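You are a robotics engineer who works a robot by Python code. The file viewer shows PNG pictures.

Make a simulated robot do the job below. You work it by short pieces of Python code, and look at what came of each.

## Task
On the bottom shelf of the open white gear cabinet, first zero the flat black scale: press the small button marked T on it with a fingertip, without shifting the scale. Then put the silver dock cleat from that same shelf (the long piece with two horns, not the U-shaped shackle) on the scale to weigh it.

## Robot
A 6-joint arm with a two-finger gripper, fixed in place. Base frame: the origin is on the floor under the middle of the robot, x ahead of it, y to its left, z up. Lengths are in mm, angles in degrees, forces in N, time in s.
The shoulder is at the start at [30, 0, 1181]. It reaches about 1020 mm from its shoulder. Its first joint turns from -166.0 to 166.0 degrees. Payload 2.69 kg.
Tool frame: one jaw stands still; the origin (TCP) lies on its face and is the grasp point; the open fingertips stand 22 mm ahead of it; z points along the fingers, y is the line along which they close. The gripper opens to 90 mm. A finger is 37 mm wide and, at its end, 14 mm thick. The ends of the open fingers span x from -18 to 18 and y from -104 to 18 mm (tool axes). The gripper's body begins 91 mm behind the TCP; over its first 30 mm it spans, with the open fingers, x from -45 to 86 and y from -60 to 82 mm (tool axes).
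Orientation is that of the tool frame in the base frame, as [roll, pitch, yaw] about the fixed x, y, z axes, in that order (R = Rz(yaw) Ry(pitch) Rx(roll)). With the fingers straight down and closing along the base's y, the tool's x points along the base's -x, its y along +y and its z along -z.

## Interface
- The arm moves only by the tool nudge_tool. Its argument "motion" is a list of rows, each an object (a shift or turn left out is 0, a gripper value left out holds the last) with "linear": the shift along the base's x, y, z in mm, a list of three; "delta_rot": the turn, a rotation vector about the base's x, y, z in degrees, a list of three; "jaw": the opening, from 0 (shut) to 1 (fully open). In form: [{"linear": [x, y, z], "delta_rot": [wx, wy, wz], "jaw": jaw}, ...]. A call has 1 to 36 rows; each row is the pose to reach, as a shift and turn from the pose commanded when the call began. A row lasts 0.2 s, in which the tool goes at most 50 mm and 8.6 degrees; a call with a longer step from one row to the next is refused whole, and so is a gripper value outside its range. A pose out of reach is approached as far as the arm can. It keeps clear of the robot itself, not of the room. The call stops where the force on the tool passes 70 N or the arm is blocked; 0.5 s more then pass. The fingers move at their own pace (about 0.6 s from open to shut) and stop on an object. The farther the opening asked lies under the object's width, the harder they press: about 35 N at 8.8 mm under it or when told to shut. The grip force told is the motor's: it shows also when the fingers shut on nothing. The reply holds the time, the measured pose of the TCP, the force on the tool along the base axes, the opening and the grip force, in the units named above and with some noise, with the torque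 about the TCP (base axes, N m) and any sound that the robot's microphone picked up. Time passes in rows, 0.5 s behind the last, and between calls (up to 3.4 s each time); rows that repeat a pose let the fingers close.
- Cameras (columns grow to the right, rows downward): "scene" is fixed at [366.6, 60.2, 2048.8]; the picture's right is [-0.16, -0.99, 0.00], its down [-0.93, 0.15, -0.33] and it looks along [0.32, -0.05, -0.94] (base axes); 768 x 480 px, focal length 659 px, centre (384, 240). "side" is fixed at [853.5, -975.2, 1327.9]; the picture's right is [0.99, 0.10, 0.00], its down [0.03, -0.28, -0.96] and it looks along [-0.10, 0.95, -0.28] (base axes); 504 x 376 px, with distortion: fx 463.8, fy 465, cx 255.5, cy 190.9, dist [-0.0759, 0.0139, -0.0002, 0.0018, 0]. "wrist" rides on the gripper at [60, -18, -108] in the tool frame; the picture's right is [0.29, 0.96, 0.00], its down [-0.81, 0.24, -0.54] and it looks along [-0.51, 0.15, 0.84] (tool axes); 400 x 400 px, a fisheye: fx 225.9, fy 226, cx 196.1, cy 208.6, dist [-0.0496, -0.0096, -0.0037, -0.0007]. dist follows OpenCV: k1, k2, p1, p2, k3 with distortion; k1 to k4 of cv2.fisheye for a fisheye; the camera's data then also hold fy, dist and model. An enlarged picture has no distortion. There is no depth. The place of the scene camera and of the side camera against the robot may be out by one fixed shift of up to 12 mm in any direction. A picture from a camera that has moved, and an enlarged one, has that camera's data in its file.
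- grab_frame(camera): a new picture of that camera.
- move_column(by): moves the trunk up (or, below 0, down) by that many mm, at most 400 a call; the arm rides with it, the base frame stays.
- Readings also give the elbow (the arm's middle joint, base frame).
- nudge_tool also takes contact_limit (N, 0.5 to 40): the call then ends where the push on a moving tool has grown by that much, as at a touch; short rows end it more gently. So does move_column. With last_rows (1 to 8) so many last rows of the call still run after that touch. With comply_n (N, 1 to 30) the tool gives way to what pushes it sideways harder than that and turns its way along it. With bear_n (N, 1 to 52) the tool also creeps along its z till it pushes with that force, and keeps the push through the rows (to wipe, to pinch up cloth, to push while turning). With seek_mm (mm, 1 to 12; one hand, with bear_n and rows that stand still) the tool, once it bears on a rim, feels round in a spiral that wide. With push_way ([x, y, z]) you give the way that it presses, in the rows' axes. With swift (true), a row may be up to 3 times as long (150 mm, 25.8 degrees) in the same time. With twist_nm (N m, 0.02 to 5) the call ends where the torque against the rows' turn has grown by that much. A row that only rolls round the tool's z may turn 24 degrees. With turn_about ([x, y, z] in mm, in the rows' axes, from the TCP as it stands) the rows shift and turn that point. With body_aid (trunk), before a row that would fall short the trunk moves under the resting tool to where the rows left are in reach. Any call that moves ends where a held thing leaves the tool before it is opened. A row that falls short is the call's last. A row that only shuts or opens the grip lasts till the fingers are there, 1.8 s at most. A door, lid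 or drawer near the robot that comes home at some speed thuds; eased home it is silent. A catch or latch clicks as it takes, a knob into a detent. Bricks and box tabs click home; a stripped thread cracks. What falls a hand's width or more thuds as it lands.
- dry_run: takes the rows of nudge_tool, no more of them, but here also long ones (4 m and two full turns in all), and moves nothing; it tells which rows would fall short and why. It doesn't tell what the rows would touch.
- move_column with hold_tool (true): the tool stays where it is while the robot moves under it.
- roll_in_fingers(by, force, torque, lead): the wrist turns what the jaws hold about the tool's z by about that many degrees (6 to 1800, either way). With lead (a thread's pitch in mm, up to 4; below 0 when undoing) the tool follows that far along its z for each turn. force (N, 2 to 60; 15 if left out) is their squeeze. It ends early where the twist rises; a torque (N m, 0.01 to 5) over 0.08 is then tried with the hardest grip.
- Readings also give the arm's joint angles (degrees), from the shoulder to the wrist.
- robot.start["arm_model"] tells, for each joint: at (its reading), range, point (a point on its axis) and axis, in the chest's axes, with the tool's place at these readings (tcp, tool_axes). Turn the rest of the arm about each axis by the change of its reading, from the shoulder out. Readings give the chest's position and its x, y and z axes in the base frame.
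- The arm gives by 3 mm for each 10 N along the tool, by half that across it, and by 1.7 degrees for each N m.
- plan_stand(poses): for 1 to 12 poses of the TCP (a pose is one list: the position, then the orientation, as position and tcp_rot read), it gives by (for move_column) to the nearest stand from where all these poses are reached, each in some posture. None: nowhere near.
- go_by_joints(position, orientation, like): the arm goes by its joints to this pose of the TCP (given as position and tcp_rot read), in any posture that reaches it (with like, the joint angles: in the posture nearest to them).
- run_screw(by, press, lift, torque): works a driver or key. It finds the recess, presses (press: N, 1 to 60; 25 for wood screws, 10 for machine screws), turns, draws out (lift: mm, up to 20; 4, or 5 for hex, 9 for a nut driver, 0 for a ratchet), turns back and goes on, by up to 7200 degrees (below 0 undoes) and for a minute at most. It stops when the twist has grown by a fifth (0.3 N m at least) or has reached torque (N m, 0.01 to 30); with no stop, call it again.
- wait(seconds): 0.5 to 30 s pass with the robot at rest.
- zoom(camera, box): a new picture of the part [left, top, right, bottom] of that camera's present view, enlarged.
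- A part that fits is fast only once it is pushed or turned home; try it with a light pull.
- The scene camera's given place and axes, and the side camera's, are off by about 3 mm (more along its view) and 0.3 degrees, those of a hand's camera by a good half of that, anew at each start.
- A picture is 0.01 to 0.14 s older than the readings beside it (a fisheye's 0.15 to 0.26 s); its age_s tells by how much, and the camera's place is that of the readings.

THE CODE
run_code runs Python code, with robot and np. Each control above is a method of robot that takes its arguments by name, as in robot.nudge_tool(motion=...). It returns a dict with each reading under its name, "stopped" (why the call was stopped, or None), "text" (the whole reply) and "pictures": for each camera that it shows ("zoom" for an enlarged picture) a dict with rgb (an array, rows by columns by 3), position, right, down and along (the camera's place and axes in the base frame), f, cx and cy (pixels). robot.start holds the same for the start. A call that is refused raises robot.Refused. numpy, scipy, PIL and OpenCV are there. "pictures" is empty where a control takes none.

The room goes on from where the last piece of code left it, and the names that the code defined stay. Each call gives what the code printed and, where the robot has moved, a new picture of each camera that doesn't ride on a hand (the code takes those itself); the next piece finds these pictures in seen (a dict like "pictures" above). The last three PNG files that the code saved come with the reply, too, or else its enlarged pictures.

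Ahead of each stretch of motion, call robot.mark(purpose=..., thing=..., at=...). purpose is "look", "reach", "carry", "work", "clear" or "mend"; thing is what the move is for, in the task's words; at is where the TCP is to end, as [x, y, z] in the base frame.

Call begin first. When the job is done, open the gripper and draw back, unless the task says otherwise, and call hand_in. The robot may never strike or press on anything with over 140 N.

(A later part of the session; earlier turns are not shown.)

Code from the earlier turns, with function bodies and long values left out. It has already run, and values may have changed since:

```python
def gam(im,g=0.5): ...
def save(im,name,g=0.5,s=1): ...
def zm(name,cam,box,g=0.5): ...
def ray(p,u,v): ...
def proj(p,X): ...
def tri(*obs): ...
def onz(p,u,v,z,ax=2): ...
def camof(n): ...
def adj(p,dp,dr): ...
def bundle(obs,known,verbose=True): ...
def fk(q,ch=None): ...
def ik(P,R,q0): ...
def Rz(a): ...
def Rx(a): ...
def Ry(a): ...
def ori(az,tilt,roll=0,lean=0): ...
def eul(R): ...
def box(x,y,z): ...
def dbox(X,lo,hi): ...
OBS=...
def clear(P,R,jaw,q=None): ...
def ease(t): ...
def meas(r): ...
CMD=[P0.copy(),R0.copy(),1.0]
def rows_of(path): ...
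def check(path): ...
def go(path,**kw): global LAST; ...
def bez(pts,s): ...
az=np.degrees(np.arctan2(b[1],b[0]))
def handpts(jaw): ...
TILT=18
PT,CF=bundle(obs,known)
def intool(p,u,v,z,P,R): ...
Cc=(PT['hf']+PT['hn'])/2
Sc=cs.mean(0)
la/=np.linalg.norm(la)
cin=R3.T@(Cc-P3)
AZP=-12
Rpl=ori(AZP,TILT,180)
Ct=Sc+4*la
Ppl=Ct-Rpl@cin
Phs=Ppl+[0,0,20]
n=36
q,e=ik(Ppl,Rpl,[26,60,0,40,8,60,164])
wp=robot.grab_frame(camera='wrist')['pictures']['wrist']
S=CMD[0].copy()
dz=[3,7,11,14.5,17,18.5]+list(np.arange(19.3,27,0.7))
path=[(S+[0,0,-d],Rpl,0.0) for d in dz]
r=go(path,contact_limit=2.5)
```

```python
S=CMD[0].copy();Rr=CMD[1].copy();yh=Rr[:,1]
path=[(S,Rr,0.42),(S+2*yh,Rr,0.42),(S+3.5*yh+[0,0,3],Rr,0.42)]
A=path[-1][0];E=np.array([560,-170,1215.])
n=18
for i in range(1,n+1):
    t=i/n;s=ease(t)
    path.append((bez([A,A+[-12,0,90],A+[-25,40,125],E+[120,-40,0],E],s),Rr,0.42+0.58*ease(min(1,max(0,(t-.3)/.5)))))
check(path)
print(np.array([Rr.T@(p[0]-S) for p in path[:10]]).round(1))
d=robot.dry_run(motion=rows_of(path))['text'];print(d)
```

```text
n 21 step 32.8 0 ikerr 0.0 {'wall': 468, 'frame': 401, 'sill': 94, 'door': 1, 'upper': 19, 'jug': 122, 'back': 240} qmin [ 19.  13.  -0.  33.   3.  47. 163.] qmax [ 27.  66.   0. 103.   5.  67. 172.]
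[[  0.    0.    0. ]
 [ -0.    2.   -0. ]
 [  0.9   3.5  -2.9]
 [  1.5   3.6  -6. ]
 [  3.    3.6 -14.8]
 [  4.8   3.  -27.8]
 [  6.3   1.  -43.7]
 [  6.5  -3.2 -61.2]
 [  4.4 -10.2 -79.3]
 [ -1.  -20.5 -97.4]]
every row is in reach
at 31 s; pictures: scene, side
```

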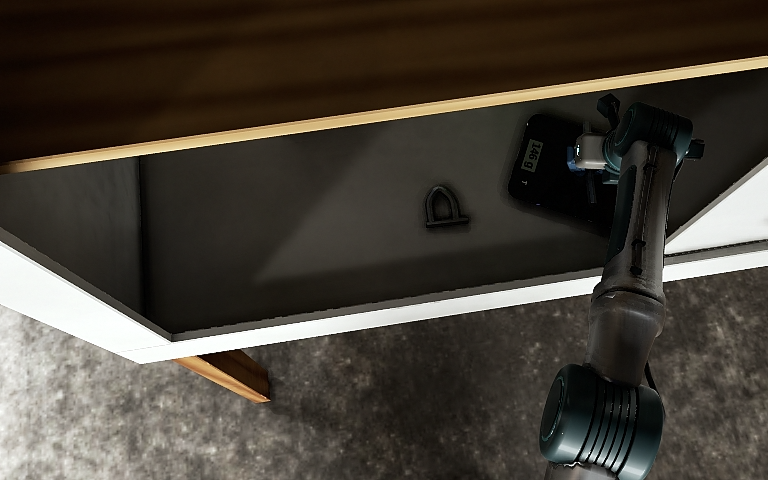

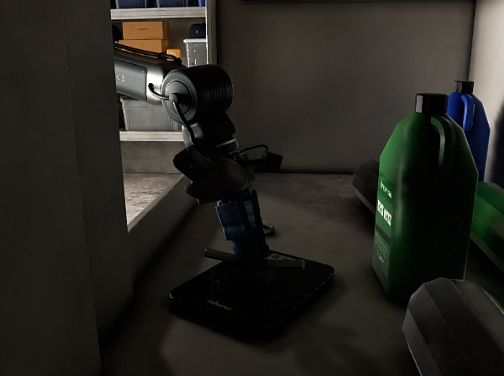

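```python
OBS['door']=([600,-1200,900],[622,-392,2000])
path=[(S,Rr,0.42),(S+2*yh,Rr,0.42),(S+3.5*yh+[0,0,3],Rr,0.42)]
A=path[-1][0];E=np.array([560,-110,1190.])
n=20
for i in range(1,n+1):
    t=i/n;s=ease(t)
    dyaw=18*ease(min(1,max(0,(s-.2)/.8)))
    path.append((bez([A,A+[-8,0,95],A+[0,110,95],E+[130,-30,-10],E],s),Rz(dyaw)@Rr,0.42+0.58*ease(min(1,max(0,(t-.3)/.5)))))
check(path)
print(np.array([Rr.T@(p[0]-S) for p in path[:10]]).round(1))
d=robot.dry_run(motion=rows_of(path))['text'];print(d)
```

```text
n 23 step 32.6 2.5 ikerr 0.0 {'wall': 408, 'frame': 341, 'sill': 66, 'door': 23, 'upper': 43, 'jug': 122, 'back': 215} qmin [ 14.  13.  -0.  32.   4.  44. 154.] qmax [ 27.  66.   0. 107.   9.  67. 166.]
[[  0.    0.    0. ]
 [ -0.    2.   -0. ]
 [  0.9   3.5  -2.9]
 [  1.5   3.5  -5.5]
 [  3.2   3.2 -12.9]
 [  5.3   1.6 -23.6]
 [  7.4  -2.4 -36.3]
 [  8.5  -9.7 -49.9]
 [  7.8 -21.  -63.4]
 [  4.4 -36.3 -76.4]]
every row is in reach
at 31 s; pictures: scene, side
```

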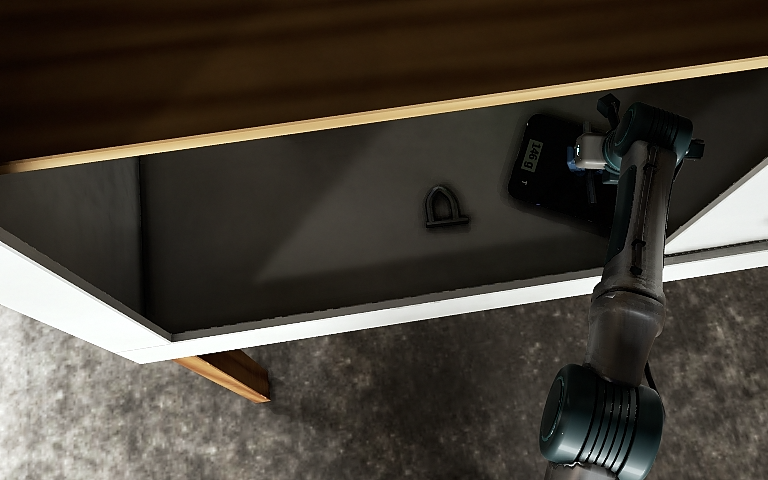

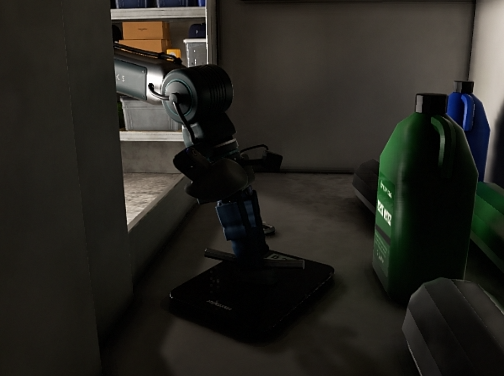

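```python
path=[(S,Rr,0.42),(S+2*yh,Rr,0.42),(S+3.5*yh+[0,0,3],Rr,0.42)]
for i in range(1,n+1):
    t=i/n;s=ease(t)
    dyaw=18*ease(min(1,max(0,(s-.2)/.8)))
    path.append((bez([A,A+[-8,-10,105],A+[0,110,90],E+[130,-30,-10],E],s),Rz(dyaw)@Rr,0.42+0.58*ease(min(1,max(0,(t-.3)/.5)))))
check(path)
robot.mark(purpose='clear',thing='silver dock cleat on the scale',at=E.tolist())
r=go(path)
zm('sc_end','scene',[495,100,665,250])
zm('si_end','side',[160,225,345,355])
```

```text
n 23 step 32.9 2.5 ikerr 0.0 {'wall': 408, 'frame': 341, 'sill': 66, 'door': 22, 'upper': 43, 'jug': 122, 'back': 216} qmin [ 14.  13.  -0.  31.   4.  44. 154.] qmax [ 27.  66.   0. 107.   9.  68. 165.]
t: 37.1
position: [560.3, -111.0, 1189.2]
tcp_rot: [179.8, -17.9, 6.1]
wrist_force: [0.3, -0.7, -0.6]
ft_torque: [0.0, -0.01, 0.02]
gripper_width: 88.5
grasp_force: 0.1
joint angles: [14.5, 12.2, 0.0, 107.6, 9.0, 43.6, 153.7]
elbow: [152.3, -29.9, 1568.7]
joints allow a turn about the tool's z of: [20.0, -320.0]
trunk travel left (down, up): [-250.0, 290.0]
chest position: [2.9, -0.4, 1180.6]
chest axes: [[1.0, 0.0, -0.0025], [0.0, 1.0, 0.0005], [0.0025, -0.0005, 1.0]]
sc_end (480, 768, 3) {'position': array([ 366.6,   60.2, 2048.8]), 'right': array([-0.1578, -0.9875,  0.    ]), 'down': array([-0.9327,  0.149 , -0.3284]), 'along': array([ 0.3243, -0.0518, -0.9445]), 'f': 2110.1, 'cx': -243.2, 'cy': 448.0, 'age_s': 0.02}
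si_end (376, 504, 3) {'position': array([ 853.5, -975.2, 1327.9]), 'right': array([0.9945, 0.1046, 0.    ]), 'down': array([ 0.0292, -0.2774, -0.9603]), 'along': array([-0.1005,  0.955 , -0.2789]), 'f': 1248.1, 'cx': 260.7, 'cy': -80.9, 'age_s': 0.04}
at 37 s; pictures: scene, side, sc_end.png, si_end.png
```

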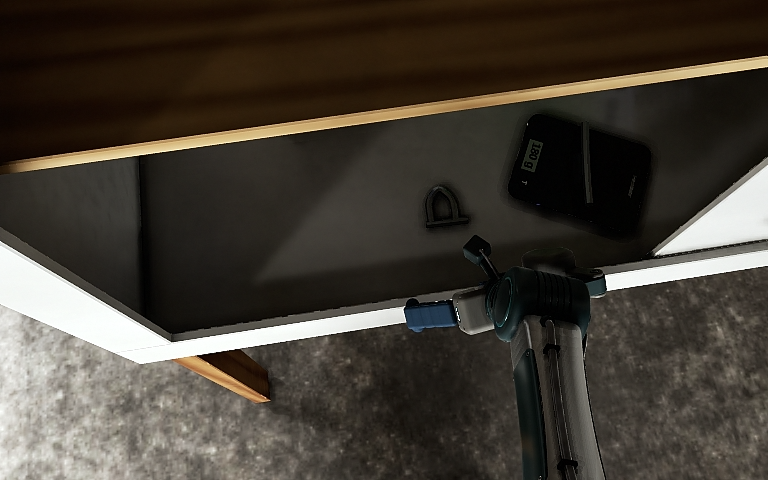

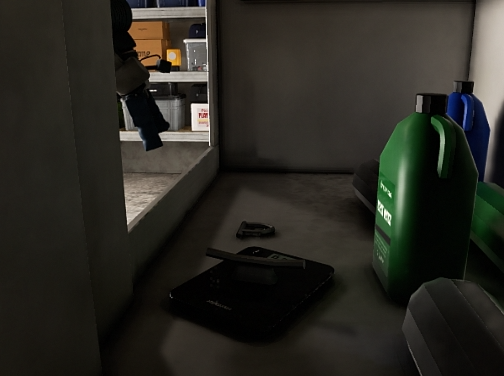

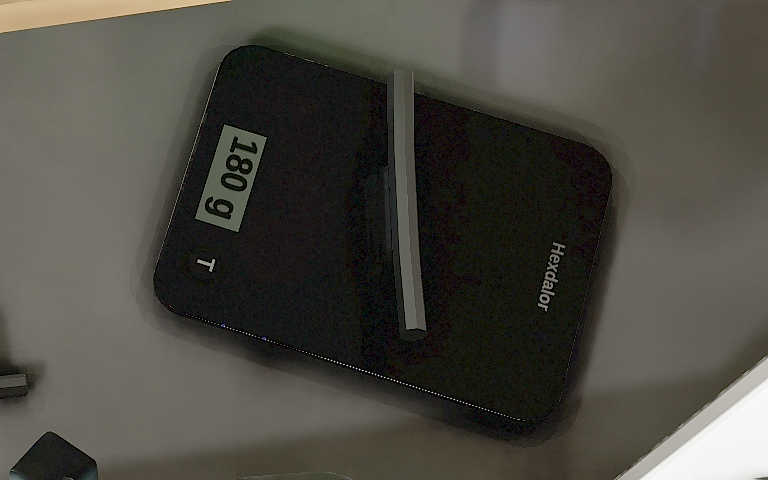

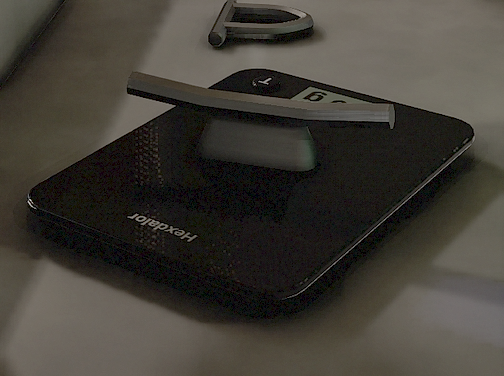

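Request:
hand_in()

```text
Handed in.
```

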